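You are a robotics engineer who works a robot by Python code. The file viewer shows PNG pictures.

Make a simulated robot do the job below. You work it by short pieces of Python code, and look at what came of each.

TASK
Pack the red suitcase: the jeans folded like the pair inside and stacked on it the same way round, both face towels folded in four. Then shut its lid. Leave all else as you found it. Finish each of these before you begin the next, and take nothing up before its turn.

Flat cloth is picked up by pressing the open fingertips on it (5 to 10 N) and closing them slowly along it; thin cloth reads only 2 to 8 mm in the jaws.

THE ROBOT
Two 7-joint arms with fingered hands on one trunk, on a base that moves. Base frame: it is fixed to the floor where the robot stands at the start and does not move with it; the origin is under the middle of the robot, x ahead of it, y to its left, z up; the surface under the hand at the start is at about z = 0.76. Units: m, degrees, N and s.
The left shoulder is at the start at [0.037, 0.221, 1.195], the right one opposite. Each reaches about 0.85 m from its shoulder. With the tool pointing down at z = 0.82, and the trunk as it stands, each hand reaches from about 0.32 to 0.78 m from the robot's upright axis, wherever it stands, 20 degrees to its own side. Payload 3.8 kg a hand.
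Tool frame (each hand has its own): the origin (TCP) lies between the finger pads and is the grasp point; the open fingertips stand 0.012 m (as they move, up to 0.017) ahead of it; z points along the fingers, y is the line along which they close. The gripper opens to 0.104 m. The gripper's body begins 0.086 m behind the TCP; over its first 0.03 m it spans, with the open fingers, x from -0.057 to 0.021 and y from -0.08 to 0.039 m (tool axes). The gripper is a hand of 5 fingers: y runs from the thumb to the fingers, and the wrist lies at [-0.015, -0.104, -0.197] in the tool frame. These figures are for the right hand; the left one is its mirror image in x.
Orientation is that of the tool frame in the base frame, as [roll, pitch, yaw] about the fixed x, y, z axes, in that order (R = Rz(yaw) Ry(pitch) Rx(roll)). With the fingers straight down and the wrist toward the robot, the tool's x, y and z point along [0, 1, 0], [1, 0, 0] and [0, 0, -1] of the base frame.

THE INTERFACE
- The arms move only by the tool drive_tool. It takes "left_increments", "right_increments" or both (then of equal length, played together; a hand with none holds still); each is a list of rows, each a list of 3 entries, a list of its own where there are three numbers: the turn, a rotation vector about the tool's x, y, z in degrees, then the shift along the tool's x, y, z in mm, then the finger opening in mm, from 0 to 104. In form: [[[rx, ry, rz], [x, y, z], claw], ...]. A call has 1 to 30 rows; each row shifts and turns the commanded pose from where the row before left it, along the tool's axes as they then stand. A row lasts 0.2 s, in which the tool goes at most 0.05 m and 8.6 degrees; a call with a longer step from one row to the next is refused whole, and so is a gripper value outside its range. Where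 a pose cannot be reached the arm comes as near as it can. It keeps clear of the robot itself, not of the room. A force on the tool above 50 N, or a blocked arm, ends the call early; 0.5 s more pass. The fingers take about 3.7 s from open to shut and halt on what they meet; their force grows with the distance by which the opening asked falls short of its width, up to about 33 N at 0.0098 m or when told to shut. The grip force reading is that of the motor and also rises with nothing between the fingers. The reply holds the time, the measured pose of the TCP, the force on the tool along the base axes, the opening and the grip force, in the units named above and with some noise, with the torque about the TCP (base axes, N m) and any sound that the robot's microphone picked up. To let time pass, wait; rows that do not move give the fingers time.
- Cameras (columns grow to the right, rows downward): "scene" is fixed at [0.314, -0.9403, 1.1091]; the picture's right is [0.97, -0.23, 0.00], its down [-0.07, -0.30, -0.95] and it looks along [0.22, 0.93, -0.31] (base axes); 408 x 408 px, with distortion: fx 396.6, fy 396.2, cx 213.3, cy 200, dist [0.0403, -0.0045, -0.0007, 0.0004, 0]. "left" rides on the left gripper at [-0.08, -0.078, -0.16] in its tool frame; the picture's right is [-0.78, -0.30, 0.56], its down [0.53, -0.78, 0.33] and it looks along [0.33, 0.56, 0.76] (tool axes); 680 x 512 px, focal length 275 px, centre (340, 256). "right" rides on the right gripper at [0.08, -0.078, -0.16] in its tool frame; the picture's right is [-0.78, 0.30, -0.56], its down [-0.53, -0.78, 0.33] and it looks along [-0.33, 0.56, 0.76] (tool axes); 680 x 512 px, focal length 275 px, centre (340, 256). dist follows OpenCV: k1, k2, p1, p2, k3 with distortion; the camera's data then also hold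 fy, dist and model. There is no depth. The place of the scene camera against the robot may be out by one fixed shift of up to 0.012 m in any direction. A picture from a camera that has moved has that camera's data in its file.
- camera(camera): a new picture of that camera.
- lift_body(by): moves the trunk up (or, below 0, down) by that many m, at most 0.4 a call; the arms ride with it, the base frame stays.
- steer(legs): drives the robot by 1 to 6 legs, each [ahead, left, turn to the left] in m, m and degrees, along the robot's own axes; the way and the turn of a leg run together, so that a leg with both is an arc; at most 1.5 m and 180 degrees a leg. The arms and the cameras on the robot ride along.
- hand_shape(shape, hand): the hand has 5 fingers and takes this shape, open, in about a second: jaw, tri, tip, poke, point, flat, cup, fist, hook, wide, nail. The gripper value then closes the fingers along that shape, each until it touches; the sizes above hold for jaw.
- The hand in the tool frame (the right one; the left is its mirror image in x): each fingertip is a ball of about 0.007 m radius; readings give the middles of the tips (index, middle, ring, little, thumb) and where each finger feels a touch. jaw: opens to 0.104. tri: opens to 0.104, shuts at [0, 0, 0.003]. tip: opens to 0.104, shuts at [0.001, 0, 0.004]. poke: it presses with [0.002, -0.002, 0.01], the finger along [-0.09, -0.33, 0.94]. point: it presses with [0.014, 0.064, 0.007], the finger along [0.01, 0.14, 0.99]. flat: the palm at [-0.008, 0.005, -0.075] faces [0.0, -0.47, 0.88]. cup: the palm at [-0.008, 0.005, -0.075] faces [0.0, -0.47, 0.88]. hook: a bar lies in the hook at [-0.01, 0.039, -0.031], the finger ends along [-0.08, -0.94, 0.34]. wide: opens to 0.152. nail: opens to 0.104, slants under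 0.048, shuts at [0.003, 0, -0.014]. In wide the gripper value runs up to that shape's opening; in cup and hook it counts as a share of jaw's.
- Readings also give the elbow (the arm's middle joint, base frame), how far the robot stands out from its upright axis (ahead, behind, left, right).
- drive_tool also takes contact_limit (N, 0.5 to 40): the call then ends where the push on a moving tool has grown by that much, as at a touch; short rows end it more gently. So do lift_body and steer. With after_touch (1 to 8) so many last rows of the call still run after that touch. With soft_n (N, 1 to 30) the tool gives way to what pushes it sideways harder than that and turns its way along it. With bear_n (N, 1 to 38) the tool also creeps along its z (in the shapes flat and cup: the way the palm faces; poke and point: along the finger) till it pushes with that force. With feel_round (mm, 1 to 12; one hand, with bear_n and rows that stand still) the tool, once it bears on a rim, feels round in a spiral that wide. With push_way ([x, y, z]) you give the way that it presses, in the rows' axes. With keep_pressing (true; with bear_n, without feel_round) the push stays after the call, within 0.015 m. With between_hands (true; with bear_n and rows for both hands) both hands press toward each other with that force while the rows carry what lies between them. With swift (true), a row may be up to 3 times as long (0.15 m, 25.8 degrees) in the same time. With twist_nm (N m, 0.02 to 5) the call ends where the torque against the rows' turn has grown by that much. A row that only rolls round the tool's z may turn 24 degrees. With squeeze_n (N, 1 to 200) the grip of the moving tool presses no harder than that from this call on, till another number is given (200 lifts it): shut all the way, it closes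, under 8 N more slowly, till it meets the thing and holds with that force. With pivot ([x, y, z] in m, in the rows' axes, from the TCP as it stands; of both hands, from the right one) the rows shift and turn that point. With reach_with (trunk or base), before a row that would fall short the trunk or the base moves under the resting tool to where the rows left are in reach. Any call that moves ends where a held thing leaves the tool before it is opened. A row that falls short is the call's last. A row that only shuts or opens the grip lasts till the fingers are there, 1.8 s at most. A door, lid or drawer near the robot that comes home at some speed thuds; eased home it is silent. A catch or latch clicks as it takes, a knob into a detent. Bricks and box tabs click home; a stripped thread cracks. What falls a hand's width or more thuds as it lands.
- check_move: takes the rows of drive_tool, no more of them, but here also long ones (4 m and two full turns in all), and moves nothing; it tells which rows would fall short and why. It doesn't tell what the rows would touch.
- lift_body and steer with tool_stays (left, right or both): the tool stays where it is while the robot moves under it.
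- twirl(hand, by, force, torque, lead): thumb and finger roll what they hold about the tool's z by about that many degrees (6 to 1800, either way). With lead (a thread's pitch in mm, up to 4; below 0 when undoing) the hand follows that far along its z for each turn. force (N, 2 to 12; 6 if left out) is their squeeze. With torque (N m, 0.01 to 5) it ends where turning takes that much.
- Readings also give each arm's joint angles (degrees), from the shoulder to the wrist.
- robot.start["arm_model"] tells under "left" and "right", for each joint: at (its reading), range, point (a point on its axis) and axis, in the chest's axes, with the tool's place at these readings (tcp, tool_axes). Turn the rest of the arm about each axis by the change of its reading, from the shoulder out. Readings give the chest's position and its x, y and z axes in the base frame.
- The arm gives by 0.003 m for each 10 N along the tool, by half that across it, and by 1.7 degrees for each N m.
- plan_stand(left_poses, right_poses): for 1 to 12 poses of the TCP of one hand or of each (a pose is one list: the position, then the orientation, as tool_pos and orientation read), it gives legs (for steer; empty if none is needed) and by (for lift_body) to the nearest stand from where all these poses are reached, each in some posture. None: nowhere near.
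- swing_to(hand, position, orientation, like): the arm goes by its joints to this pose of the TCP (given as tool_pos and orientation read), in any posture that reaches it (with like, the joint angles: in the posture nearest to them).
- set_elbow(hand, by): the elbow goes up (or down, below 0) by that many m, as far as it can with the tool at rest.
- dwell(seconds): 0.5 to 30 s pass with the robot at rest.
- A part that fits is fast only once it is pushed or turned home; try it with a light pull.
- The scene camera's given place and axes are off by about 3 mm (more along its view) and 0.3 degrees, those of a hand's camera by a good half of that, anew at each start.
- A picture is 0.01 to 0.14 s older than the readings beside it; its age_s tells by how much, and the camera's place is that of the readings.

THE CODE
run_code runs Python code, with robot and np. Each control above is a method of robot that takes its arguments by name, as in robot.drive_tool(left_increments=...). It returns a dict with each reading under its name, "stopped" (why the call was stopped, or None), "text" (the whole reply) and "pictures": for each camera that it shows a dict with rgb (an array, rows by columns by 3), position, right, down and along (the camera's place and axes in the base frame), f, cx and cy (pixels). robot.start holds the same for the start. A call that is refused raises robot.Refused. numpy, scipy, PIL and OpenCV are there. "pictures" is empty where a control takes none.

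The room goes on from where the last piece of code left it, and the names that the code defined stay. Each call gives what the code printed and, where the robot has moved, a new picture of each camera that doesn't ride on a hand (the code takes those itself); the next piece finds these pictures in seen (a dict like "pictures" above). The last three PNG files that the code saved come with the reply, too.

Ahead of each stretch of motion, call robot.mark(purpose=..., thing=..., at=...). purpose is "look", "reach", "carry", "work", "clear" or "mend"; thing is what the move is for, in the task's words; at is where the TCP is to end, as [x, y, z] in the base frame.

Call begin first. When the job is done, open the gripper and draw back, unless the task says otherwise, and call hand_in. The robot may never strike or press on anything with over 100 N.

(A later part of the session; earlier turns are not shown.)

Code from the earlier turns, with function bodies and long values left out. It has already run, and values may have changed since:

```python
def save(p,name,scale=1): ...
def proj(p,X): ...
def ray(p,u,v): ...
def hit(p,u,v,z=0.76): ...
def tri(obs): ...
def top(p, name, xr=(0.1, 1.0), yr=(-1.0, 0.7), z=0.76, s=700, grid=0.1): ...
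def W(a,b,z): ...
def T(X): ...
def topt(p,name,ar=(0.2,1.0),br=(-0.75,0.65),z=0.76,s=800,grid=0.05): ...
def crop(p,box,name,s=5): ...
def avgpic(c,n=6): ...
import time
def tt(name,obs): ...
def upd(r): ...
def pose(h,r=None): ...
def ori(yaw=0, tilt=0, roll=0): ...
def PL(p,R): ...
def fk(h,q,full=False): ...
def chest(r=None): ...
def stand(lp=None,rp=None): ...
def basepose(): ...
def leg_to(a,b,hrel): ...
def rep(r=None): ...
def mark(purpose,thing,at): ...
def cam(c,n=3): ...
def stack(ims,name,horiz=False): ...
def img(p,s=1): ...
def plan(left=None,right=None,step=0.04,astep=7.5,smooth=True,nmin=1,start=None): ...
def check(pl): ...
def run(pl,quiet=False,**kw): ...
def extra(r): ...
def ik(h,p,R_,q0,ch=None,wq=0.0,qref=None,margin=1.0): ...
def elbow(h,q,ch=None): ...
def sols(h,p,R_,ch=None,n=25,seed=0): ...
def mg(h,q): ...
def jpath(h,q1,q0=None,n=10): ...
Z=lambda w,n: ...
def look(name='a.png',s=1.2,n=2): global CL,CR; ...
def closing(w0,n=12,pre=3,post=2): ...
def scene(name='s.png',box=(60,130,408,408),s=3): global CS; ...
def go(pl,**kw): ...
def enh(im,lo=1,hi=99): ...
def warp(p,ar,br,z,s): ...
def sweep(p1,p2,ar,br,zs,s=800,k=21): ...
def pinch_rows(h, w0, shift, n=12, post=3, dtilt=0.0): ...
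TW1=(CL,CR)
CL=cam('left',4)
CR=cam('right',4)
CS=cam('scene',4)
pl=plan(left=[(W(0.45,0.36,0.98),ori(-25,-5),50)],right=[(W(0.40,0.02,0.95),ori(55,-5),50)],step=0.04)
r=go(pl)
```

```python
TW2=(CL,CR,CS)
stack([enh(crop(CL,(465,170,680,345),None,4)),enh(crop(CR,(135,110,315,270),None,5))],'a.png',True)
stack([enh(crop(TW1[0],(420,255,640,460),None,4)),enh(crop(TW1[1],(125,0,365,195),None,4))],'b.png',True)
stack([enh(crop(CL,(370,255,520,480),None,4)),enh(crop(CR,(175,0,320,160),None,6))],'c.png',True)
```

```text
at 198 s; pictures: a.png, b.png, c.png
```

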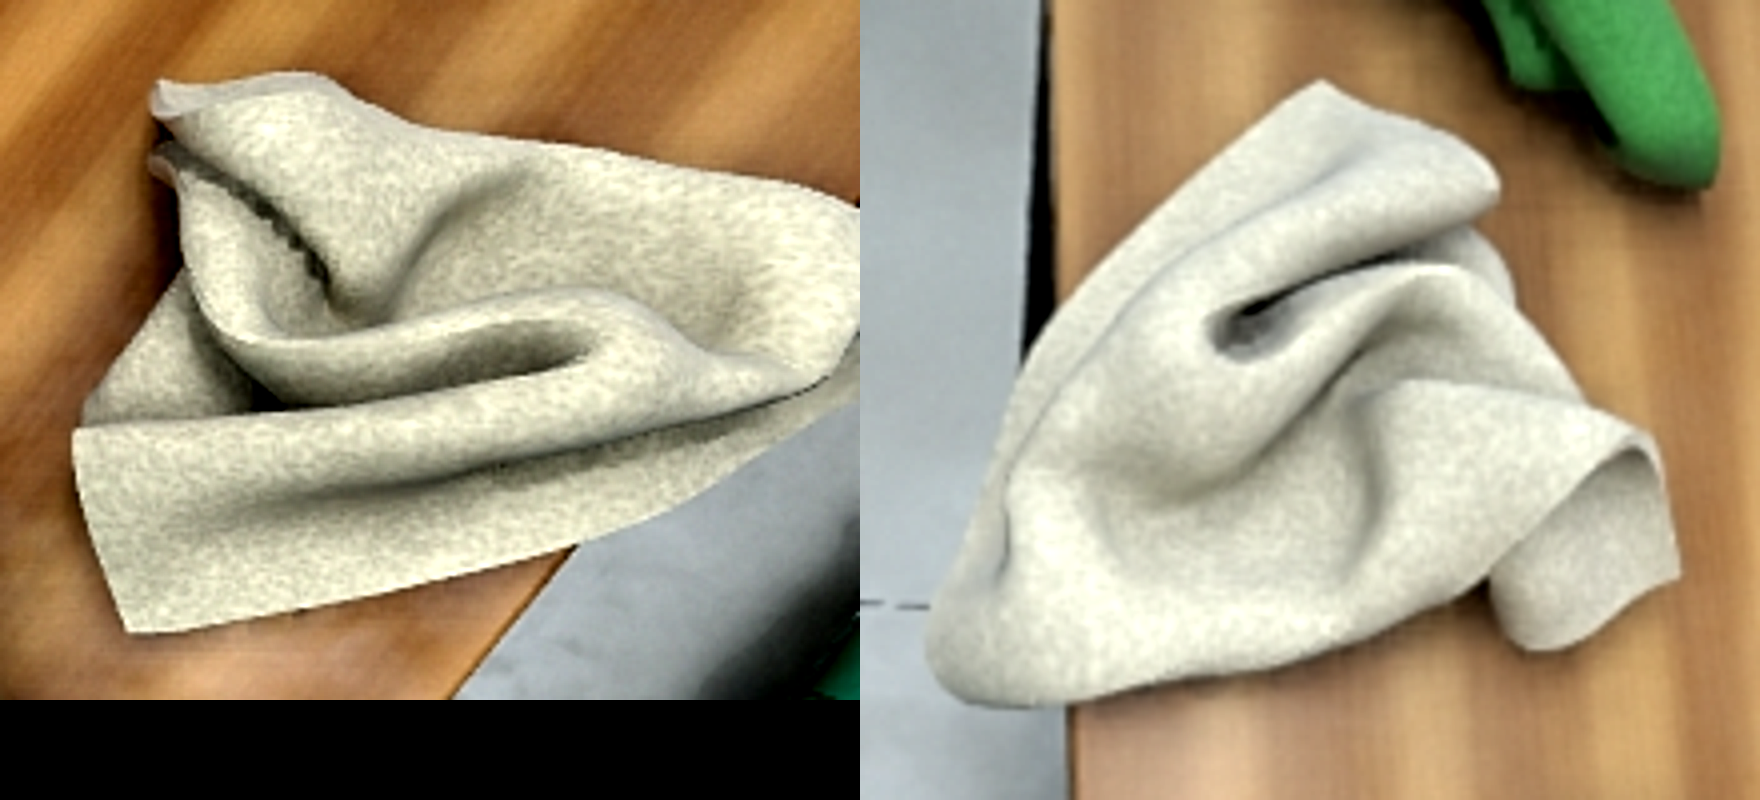

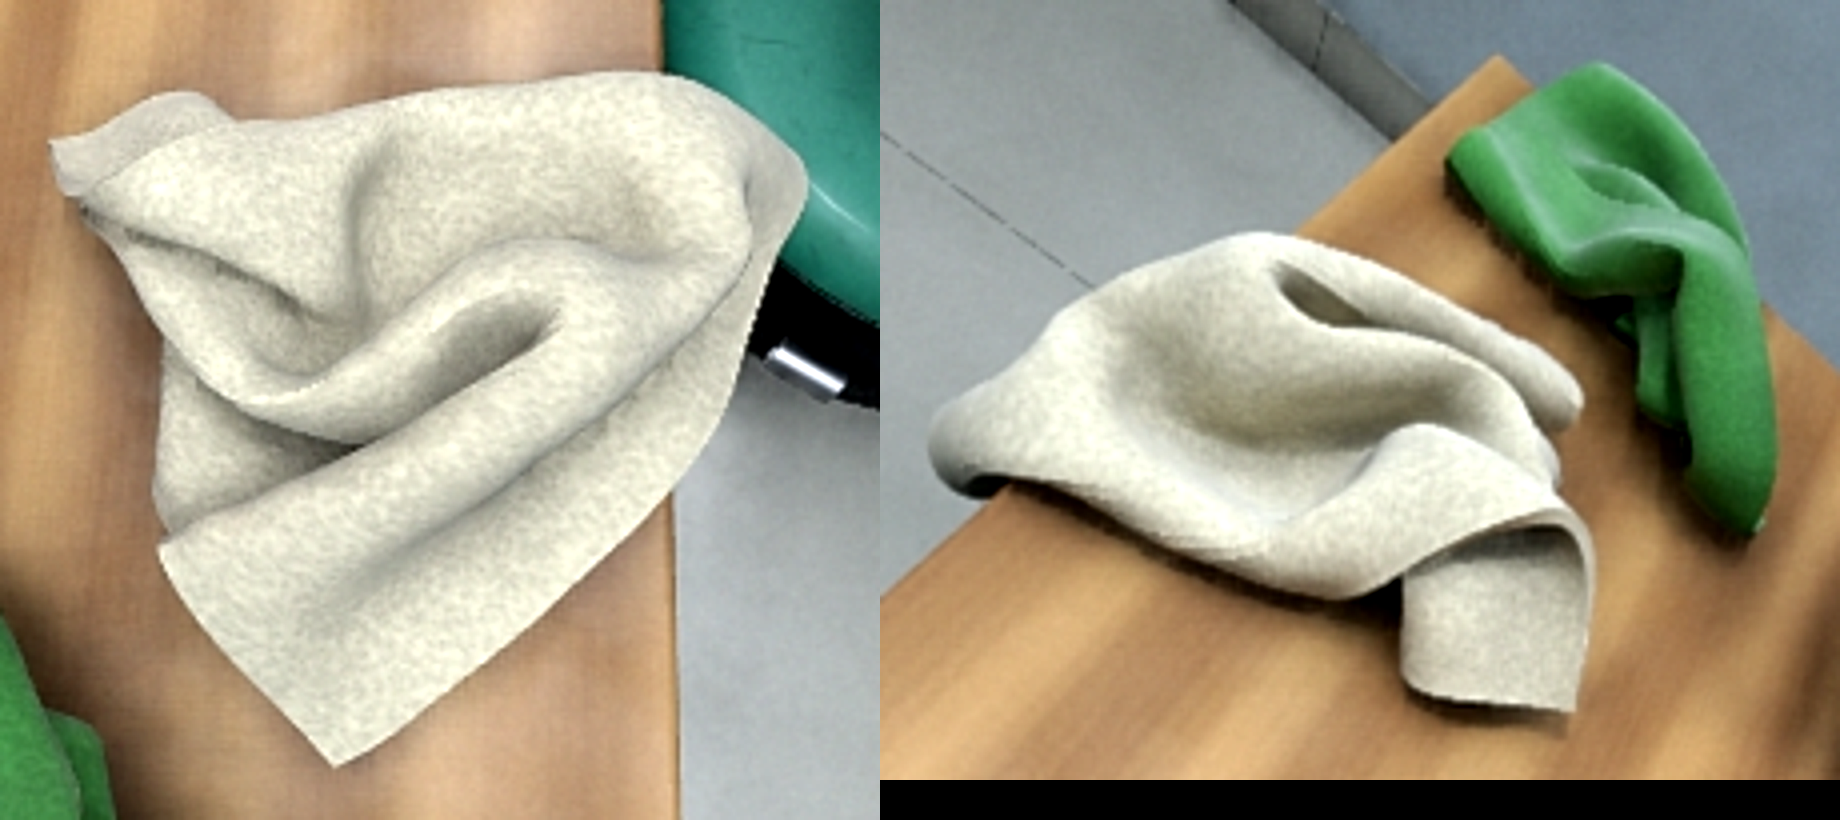

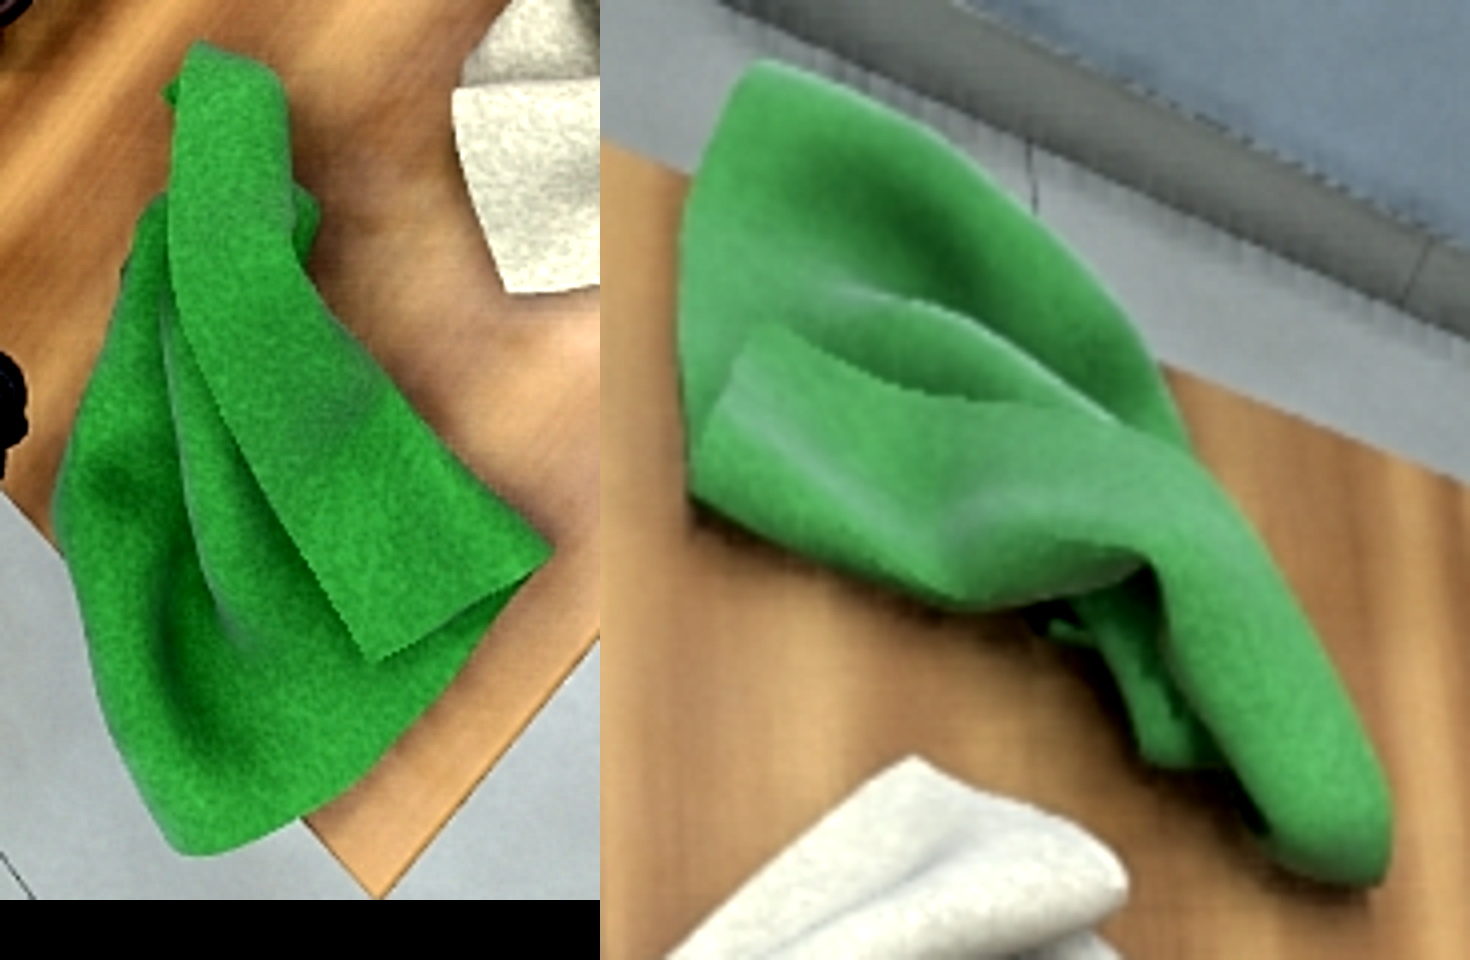

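```python
tt('A',[(CL,465+128/4,170+632/4),(CR,135+(1322-860)/5,110+80/5)])
print(T(hit(CL,465+128/4,170+632/4,0.762)),T(hit(CL,465+95/4,170+540/4,0.768)),T(hit(CL,465+400/4,170+587/4,0.762)))
tt('ridge end',[(CL,465+75/4,170+430/4),(CR,135+(1497-860)/5,110+175/5)])
mark('reach','the cream face towel',W(0.395,0.288,0.775))
pl=plan(left=[(W(0.40,0.295,0.845),ori(42,0),40)],step=0.03,astep=7)
r=go(pl);look(n=3)
stack([topt(c,None,ar=(0.3,0.5),br=(0.18,0.40),z=0.763,s=4000,grid=0.02) for c in (CL,CR)],'b.png',True)
```

```text
A [0.389 0.311 0.75 ] [array([0.7, 0.7]), array([0.8, 0.3])]
[0.388745  0.3113055 0.762    ] [0.40961128 0.29401505 0.768     ] [0.34555934 0.26038305 0.762     ]
ridge end [0.429 0.27  0.778] [array([1.1, 1.1]), array([1.2, 0.3])]
t 200.4 stopped None base (array([-0.074,  0.12 ]), np.float64(-0.1)) chest [-0.068  0.118  1.169] pitch 7.0
  left [0.3989 0.2957 0.8445] [179.8, -0.3, 107.1] F [-0.2  0.  -0.1] w 0.0413 gf 0.1 q [30.9, 28.7, -38.9, 117.2, 0.5, -110.2, 76.7] elb [0.1  0.46 0.93]
  right [0.3991 0.0202 0.95  ] [-175.2, 0.1, 120.7] F [-0.   0.1  0.2] w 0.0503 gf 0.1 q [48.5, 36.0, -33.5, 113.4, 62.4, -89.6, -5.1] elb [ 0.15 -0.26  1.  ]
   > left joints allow a turn about the tool's z of: [260.0, 0.0]
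   > stops so far: 1
at 200 s; pictures: scene, a.png, b.png
```

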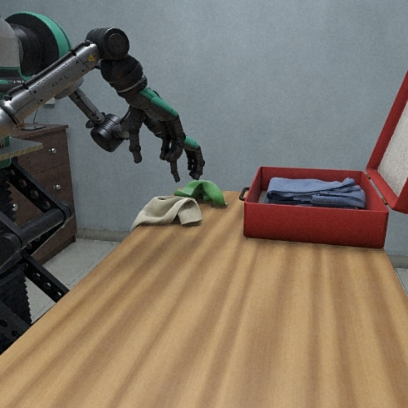

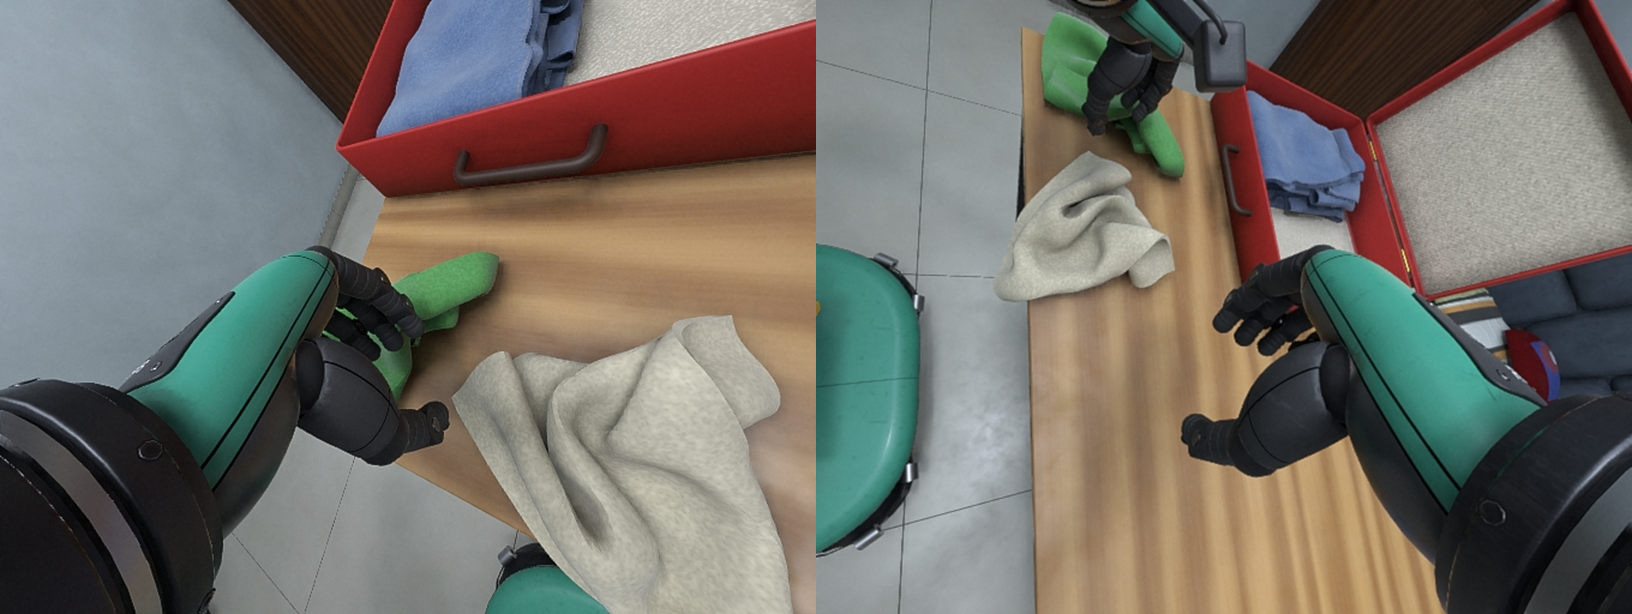

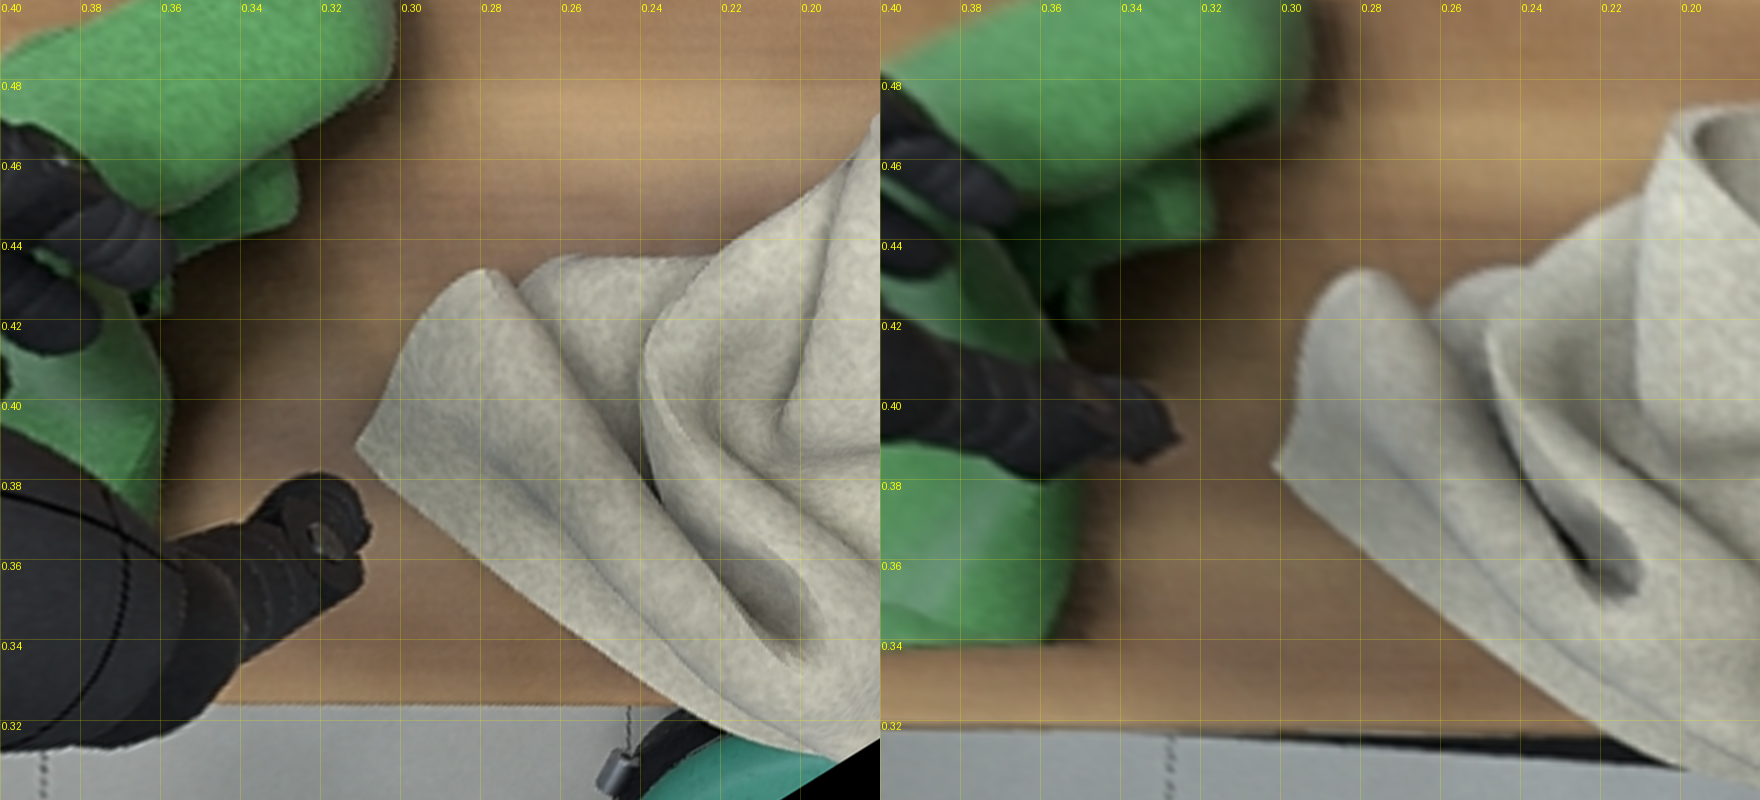

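```python
pl=plan(left=[(W(0.399,0.292,0.80),ori(45,0),28),(W(0.399,0.292,0.779),None,28)],step=[0.016,0.011])
r=go(pl,quiet=True)
if r:
    r=run({'left_increments':Z(28,6)},bear_n=7);look(n=1)
    i1=[crop(CL,(280,220,480,420),None,4),crop(CR,(160,60,320,220),None,5)]
    r=run({'left_increments':pinch_rows('left',28,0.008,n=9)},bear_n=7);look(n=1)
    i2=[crop(CL,(280,220,480,420),None,4),crop(CR,(160,60,320,220),None,5)]
    stack(i1,'b.png',True);stack(i2,'c.png',True)
```

```text
t 203.5 stopped None base (array([-0.074,  0.12 ]), np.float64(-0.1)) chest [-0.068  0.119  1.17 ] pitch 7.0
  left [0.3994 0.2915 0.7765] [-179.8, 0.1, 110.5] F [0.4 0.5 6.7] w 0.0286 gf 0.0 q [26.7, 27.1, -42.0, 109.2, -3.6, -102.3, 83.3] elb [0.08 0.46 0.92]
  right [0.3986 0.0201 0.9502] [-175.2, 0.2, 120.7] F [-0.1 -0.   0. ] w 0.0503 gf 0.1 q [48.5, 36.0, -33.6, 113.4, 62.4, -89.6, -5.2] elb [ 0.15 -0.26  1.  ]
   > left_mean force: [0.58, -0.08, 4.98]
   > right_mean force: [-0.06, 0.01, 0.05]
   > left joints allow a turn about the tool's z of: [260.0, -20.0]
   > stops so far: 1
t 207.2 stopped None base (array([-0.074,  0.12 ]), np.float64(-0.1)) chest [-0.068  0.119  1.17 ] pitch 7.0
  left [0.3934 0.2868 0.7733] [-179.9, 0.3, 110.5] F [0.2 1.6 6.9] w 0.0022 gf 32.8 q [25.9, 26.9, -42.6, 109.8, -4.6, -102.5, 84.1] elb [0.08 0.45 0.92]
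  right [0.3986 0.0201 0.9502] [-175.2, 0.2, 120.7] F [ 0.   0.  -0.1] w 0.0503 gf 0.1 q [48.5, 36.0, -33.6, 113.4, 62.4, -89.6, -5.2] elb [ 0.15 -0.26  1.  ]
   > left_mean force: [0.74, 1.62, 6.41]
   > right_mean force: [-0.07, 0.05, 0.02]
   > left joints allow a turn about the tool's z of: [260.0, -20.0]
   > stops so far: 1
at 207 s; pictures: scene, a.png, b.png, c.png
```

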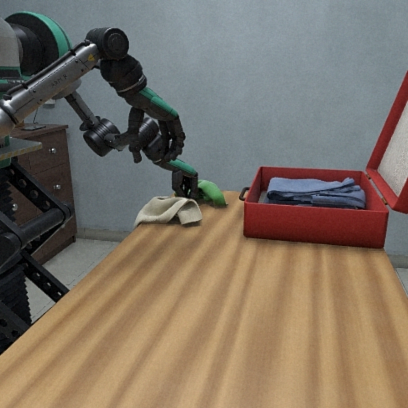

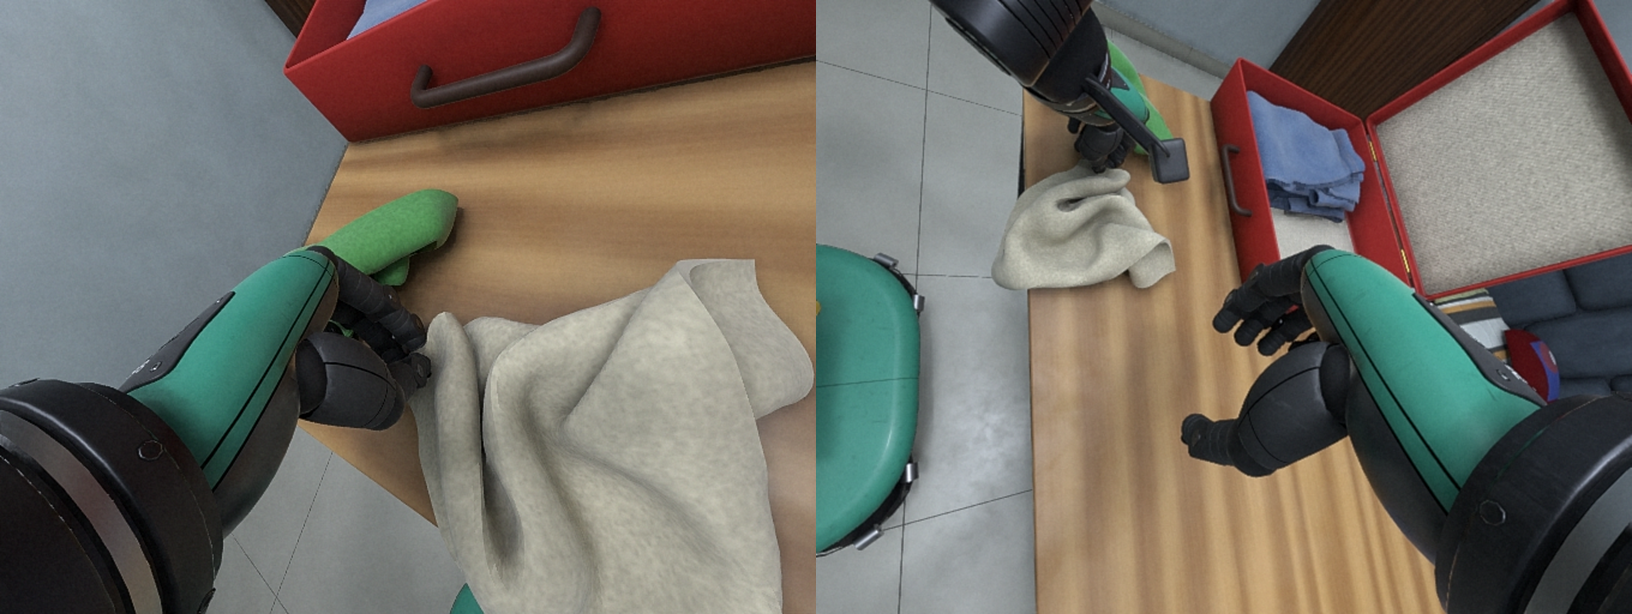

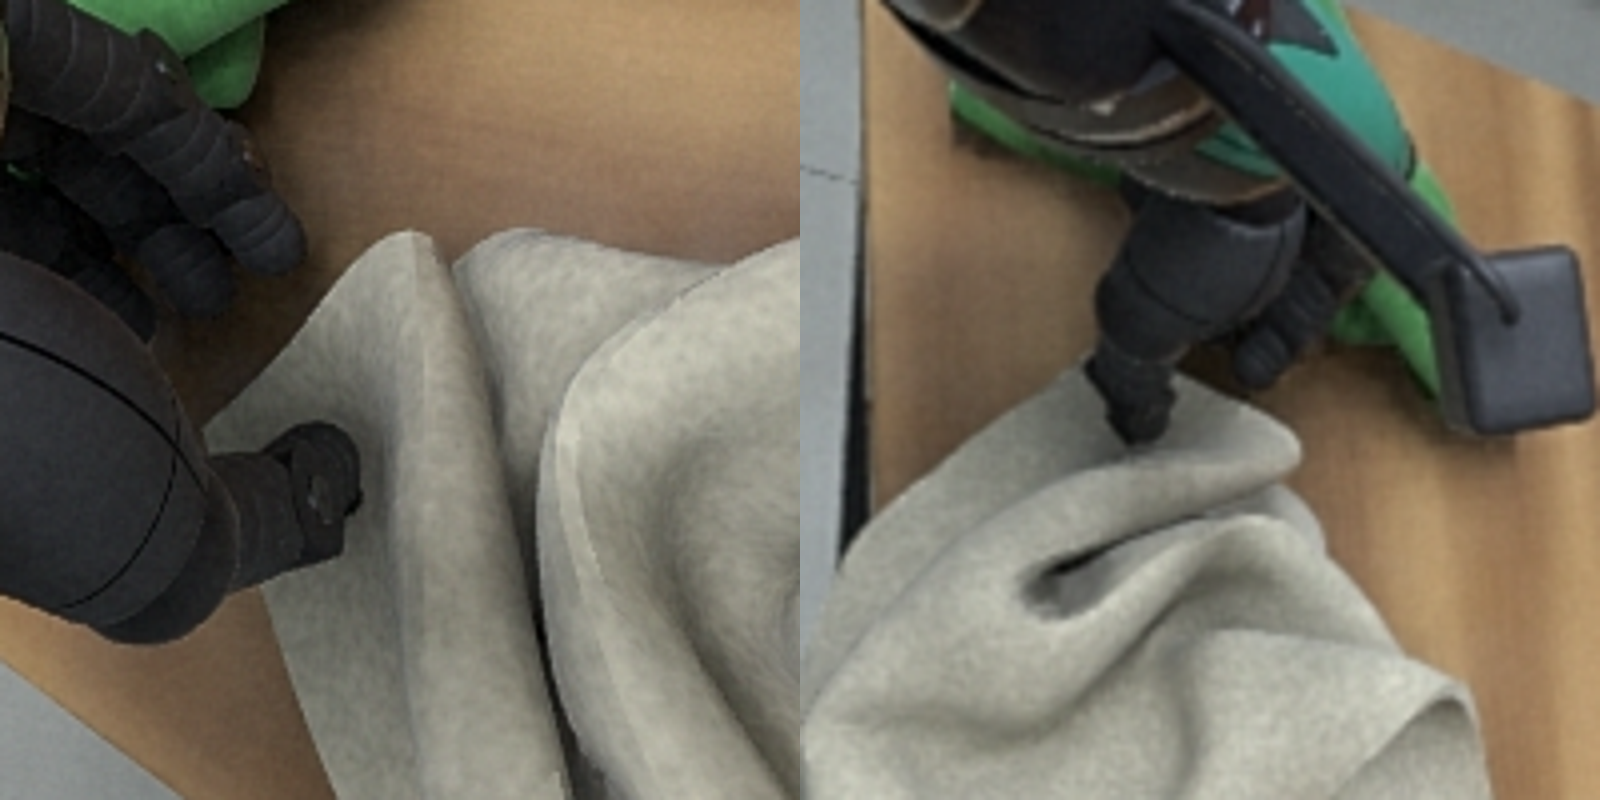

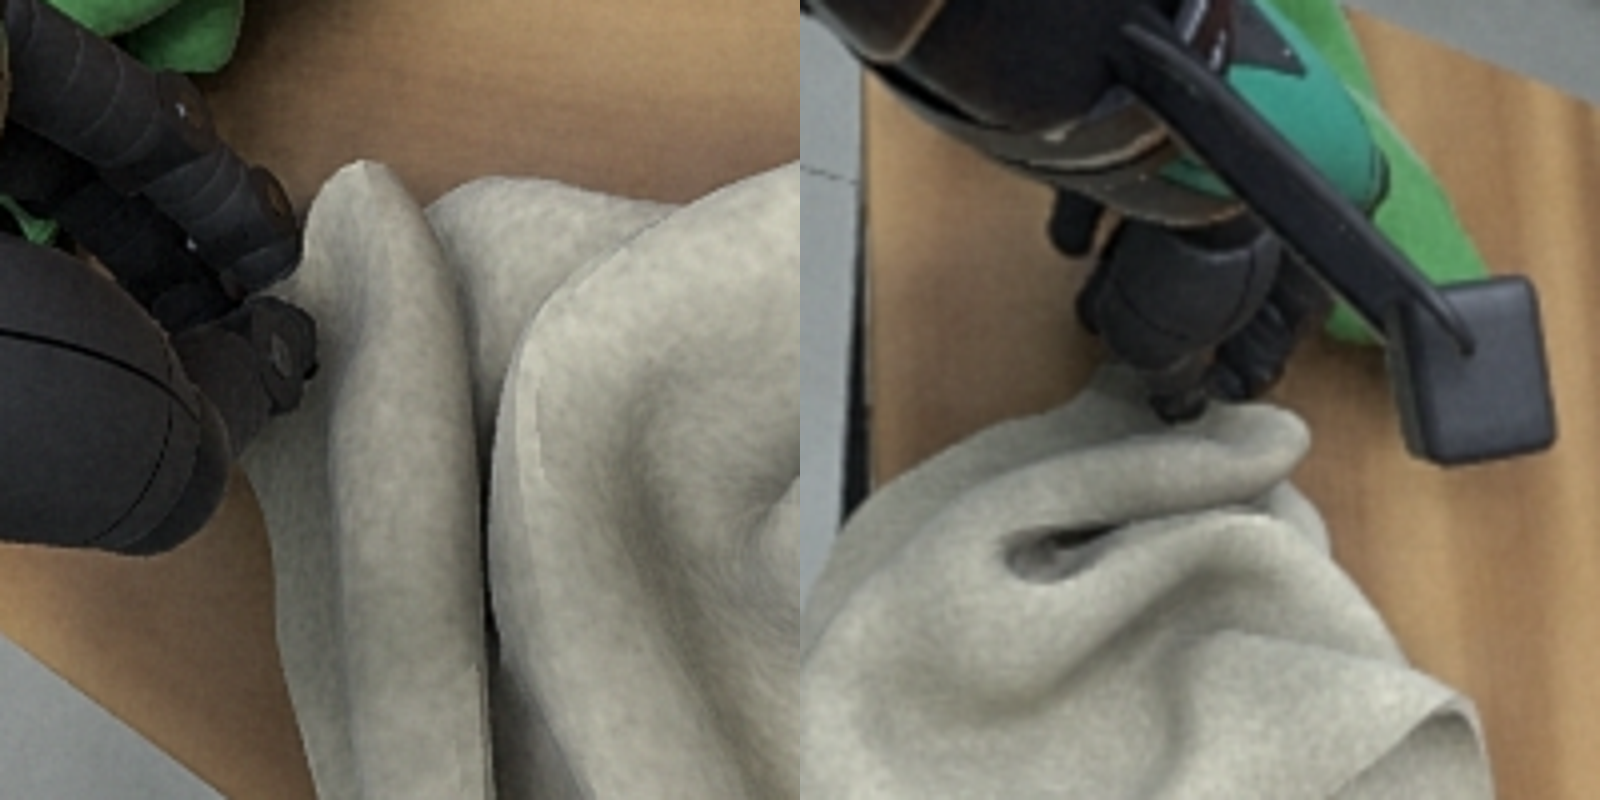

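```python
mark('carry','the cream face towel',W(0.48,0.05,1.12))
pl=plan(left=[(W(0.397,0.283,0.80),ori(45,0),0),(W(0.42,0.26,0.85),ori(35,0),0)],step=[0.01,0.015])
r=go(pl);look(n=1)
stack([crop(CL,(280,220,560,500),None,3),crop(CR,(140,60,320,260),None,4)],'b.png',True)
```

```text
t 209.1 stopped None base (array([-0.074,  0.12 ]), np.float64(-0.1)) chest [-0.068  0.119  1.169] pitch 7.0
  left [0.4202 0.2597 0.8456] [-179.8, -0.4, 100.5] F [ 0.2  0.5 -0.4] w 0.0013 gf 33.4 q [34.8, 24.0, -41.6, 112.0, 0.5, -107.1, 72.1] elb [0.12 0.44 0.93]
  right [0.3993 0.0203 0.9498] [-175.2, 0.1, 120.7] F [0.1 0.2 0.1] w 0.0503 gf 0.2 q [48.5, 36.0, -33.6, 113.4, 62.4, -89.6, -5.2] elb [ 0.15 -0.26  1.  ]
   > left joints allow a turn about the tool's z of: [250.0, -10.0]
   > stops so far: 1
at 209 s; pictures: scene, a.png, b.png
```

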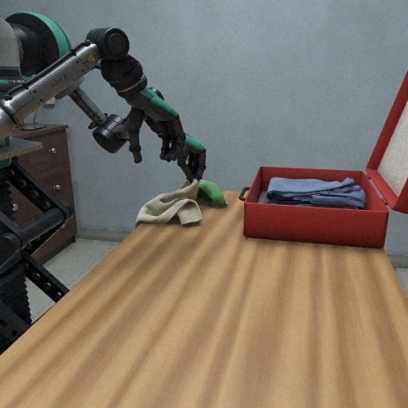

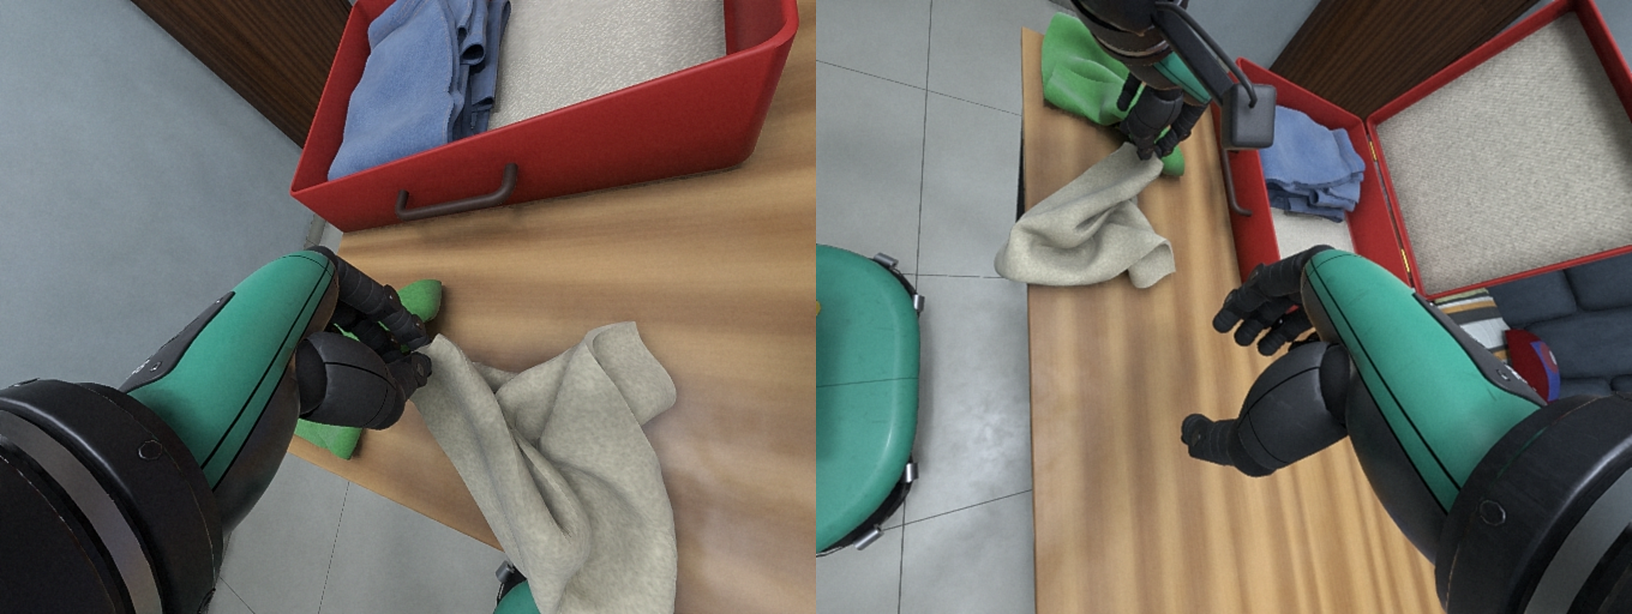

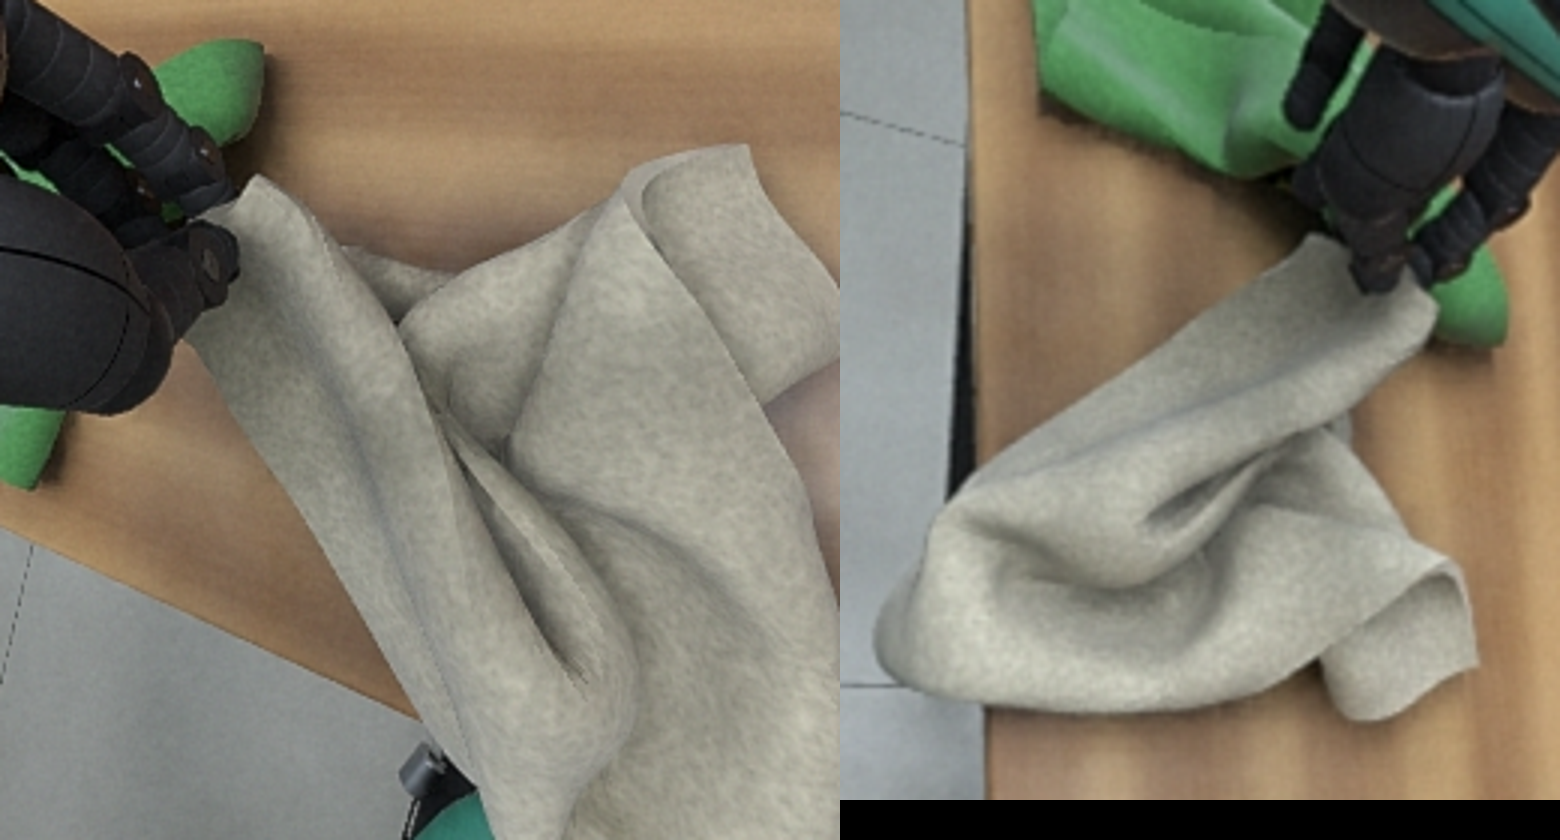

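```python
pl=plan(left=[(W(0.47,0.22,0.96),ori(15,3),0),(W(0.50,0.19,1.14),ori(0,10),0)],right=[(W(0.41,-0.06,0.94),ori(60,10),50),(W(0.43,-0.12,0.92),ori(65,30),50)],step=0.022,astep=5)
r=go(pl)
if r:
    r=upd(robot.steer(legs=[leg_to(-0.06,-0.10,0)]));rep();extra(r)
    look(n=1);scene(box=(0,0,300,340),s=3)
```

```text
t 212.6 stopped None base (array([-0.074,  0.12 ]), np.float64(-0.1)) chest [-0.067  0.118  1.168] pitch 7.1
  left [0.4994 0.1908 1.14  ] [169.9, 0.1, 65.7] F [ 0.   0.  -0.6] w 0.0011 gf 33.3 q [73.2, 13.1, -33.7, 101.4, 22.4, -109.3, 37.6] elb [0.24 0.39 1.07]
  right [ 0.4295 -0.1202  0.9208] [150.0, 0.0, 130.3] F [-0.2  0.8  0. ] w 0.0503 gf 0.1 q [18.2, 42.8, 1.6, 97.7, 101.5, -71.8, -60.7] elb [ 0.04 -0.3   0.96]
   > left joints allow a turn about the tool's z of: [130.0, -120.0]
   > right joints allow a turn about the tool's z of: [200.0, -130.0]
   > stops so far: 1
t 215.1 stopped None base (array([-0.062, -0.097]), np.float64(-0.2)) chest [-0.054 -0.1    1.169] pitch 7.1
  left [ 0.5134 -0.0266  1.1403] [169.8, 0.2, 65.8] F [ 0.2 -0.  -0.6] w 0.0011 gf 32.4 q [73.2, 13.1, -33.7, 101.4, 22.4, -109.3, 37.7] elb [0.26 0.17 1.07]
  right [ 0.4438 -0.3374  0.9206] [150.2, 0.0, 130.4] F [-0.5  1.   0. ] w 0.0503 gf 0.1 q [18.2, 42.8, 1.5, 97.7, 101.3, -71.7, -60.7] elb [ 0.06 -0.52  0.96]
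   > stops so far: 1
at 216 s; pictures: scene, a.png, s.png
```

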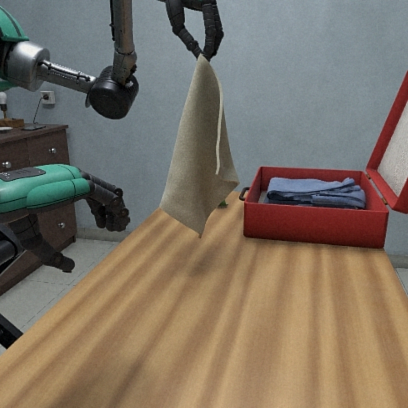

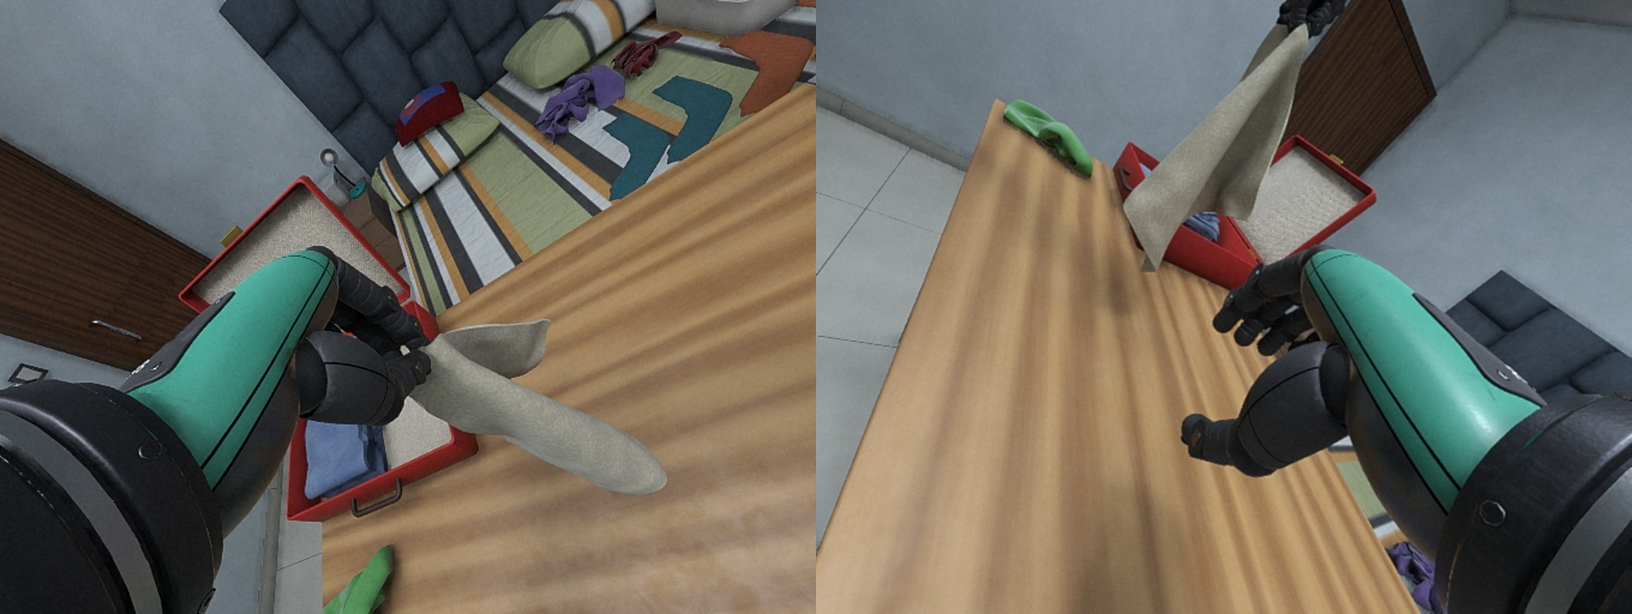

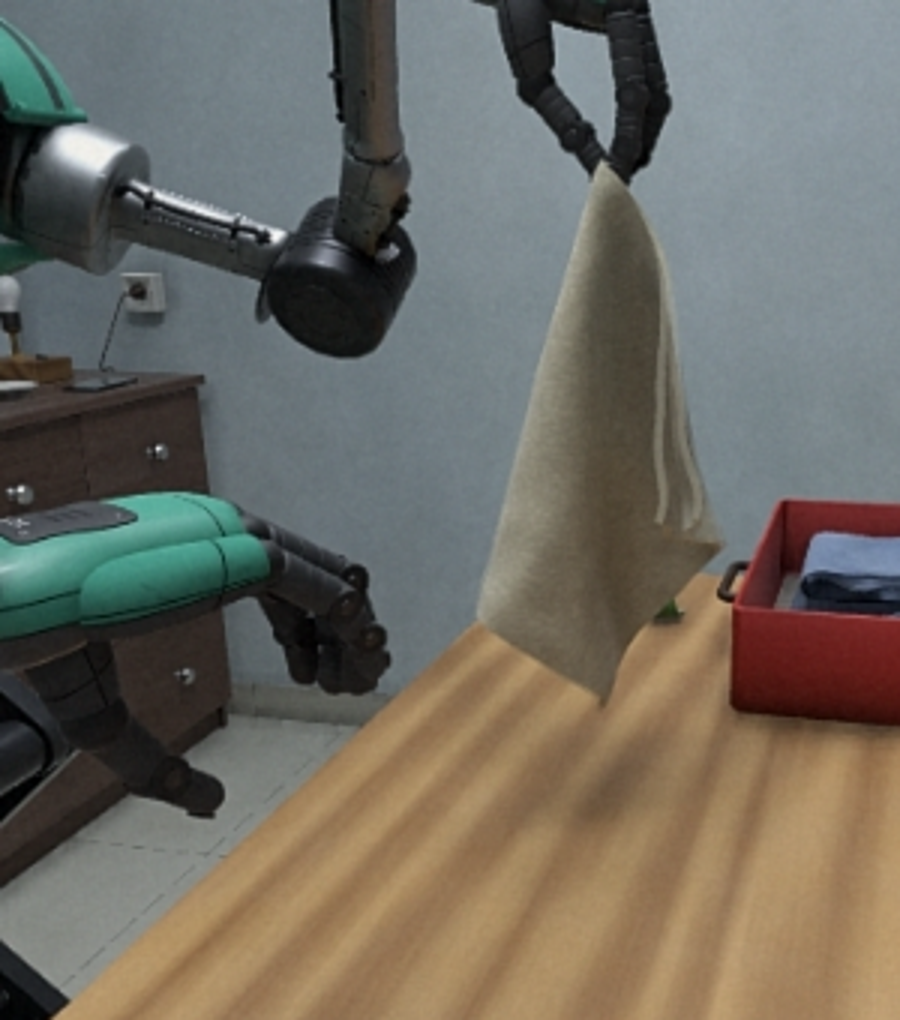

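```python
def snap(n=1):
    global CL,CR,CS
    CL,CR,CS=cam('left',n),cam('right',n),cam('scene',n)
time.sleep(2.5)
for i in range(3):
    snap();stack([enh(crop(CL,(320,230,600,440),None,3)),enh(crop(CR,(230,0,430,240),None,4)),enh(crop(CS,(140,40,260,250),None,4))],'h%d.png'%i,True)
    time.sleep(0.3)
```

```text
at 222 s; pictures: none, as the robot has not moved
```

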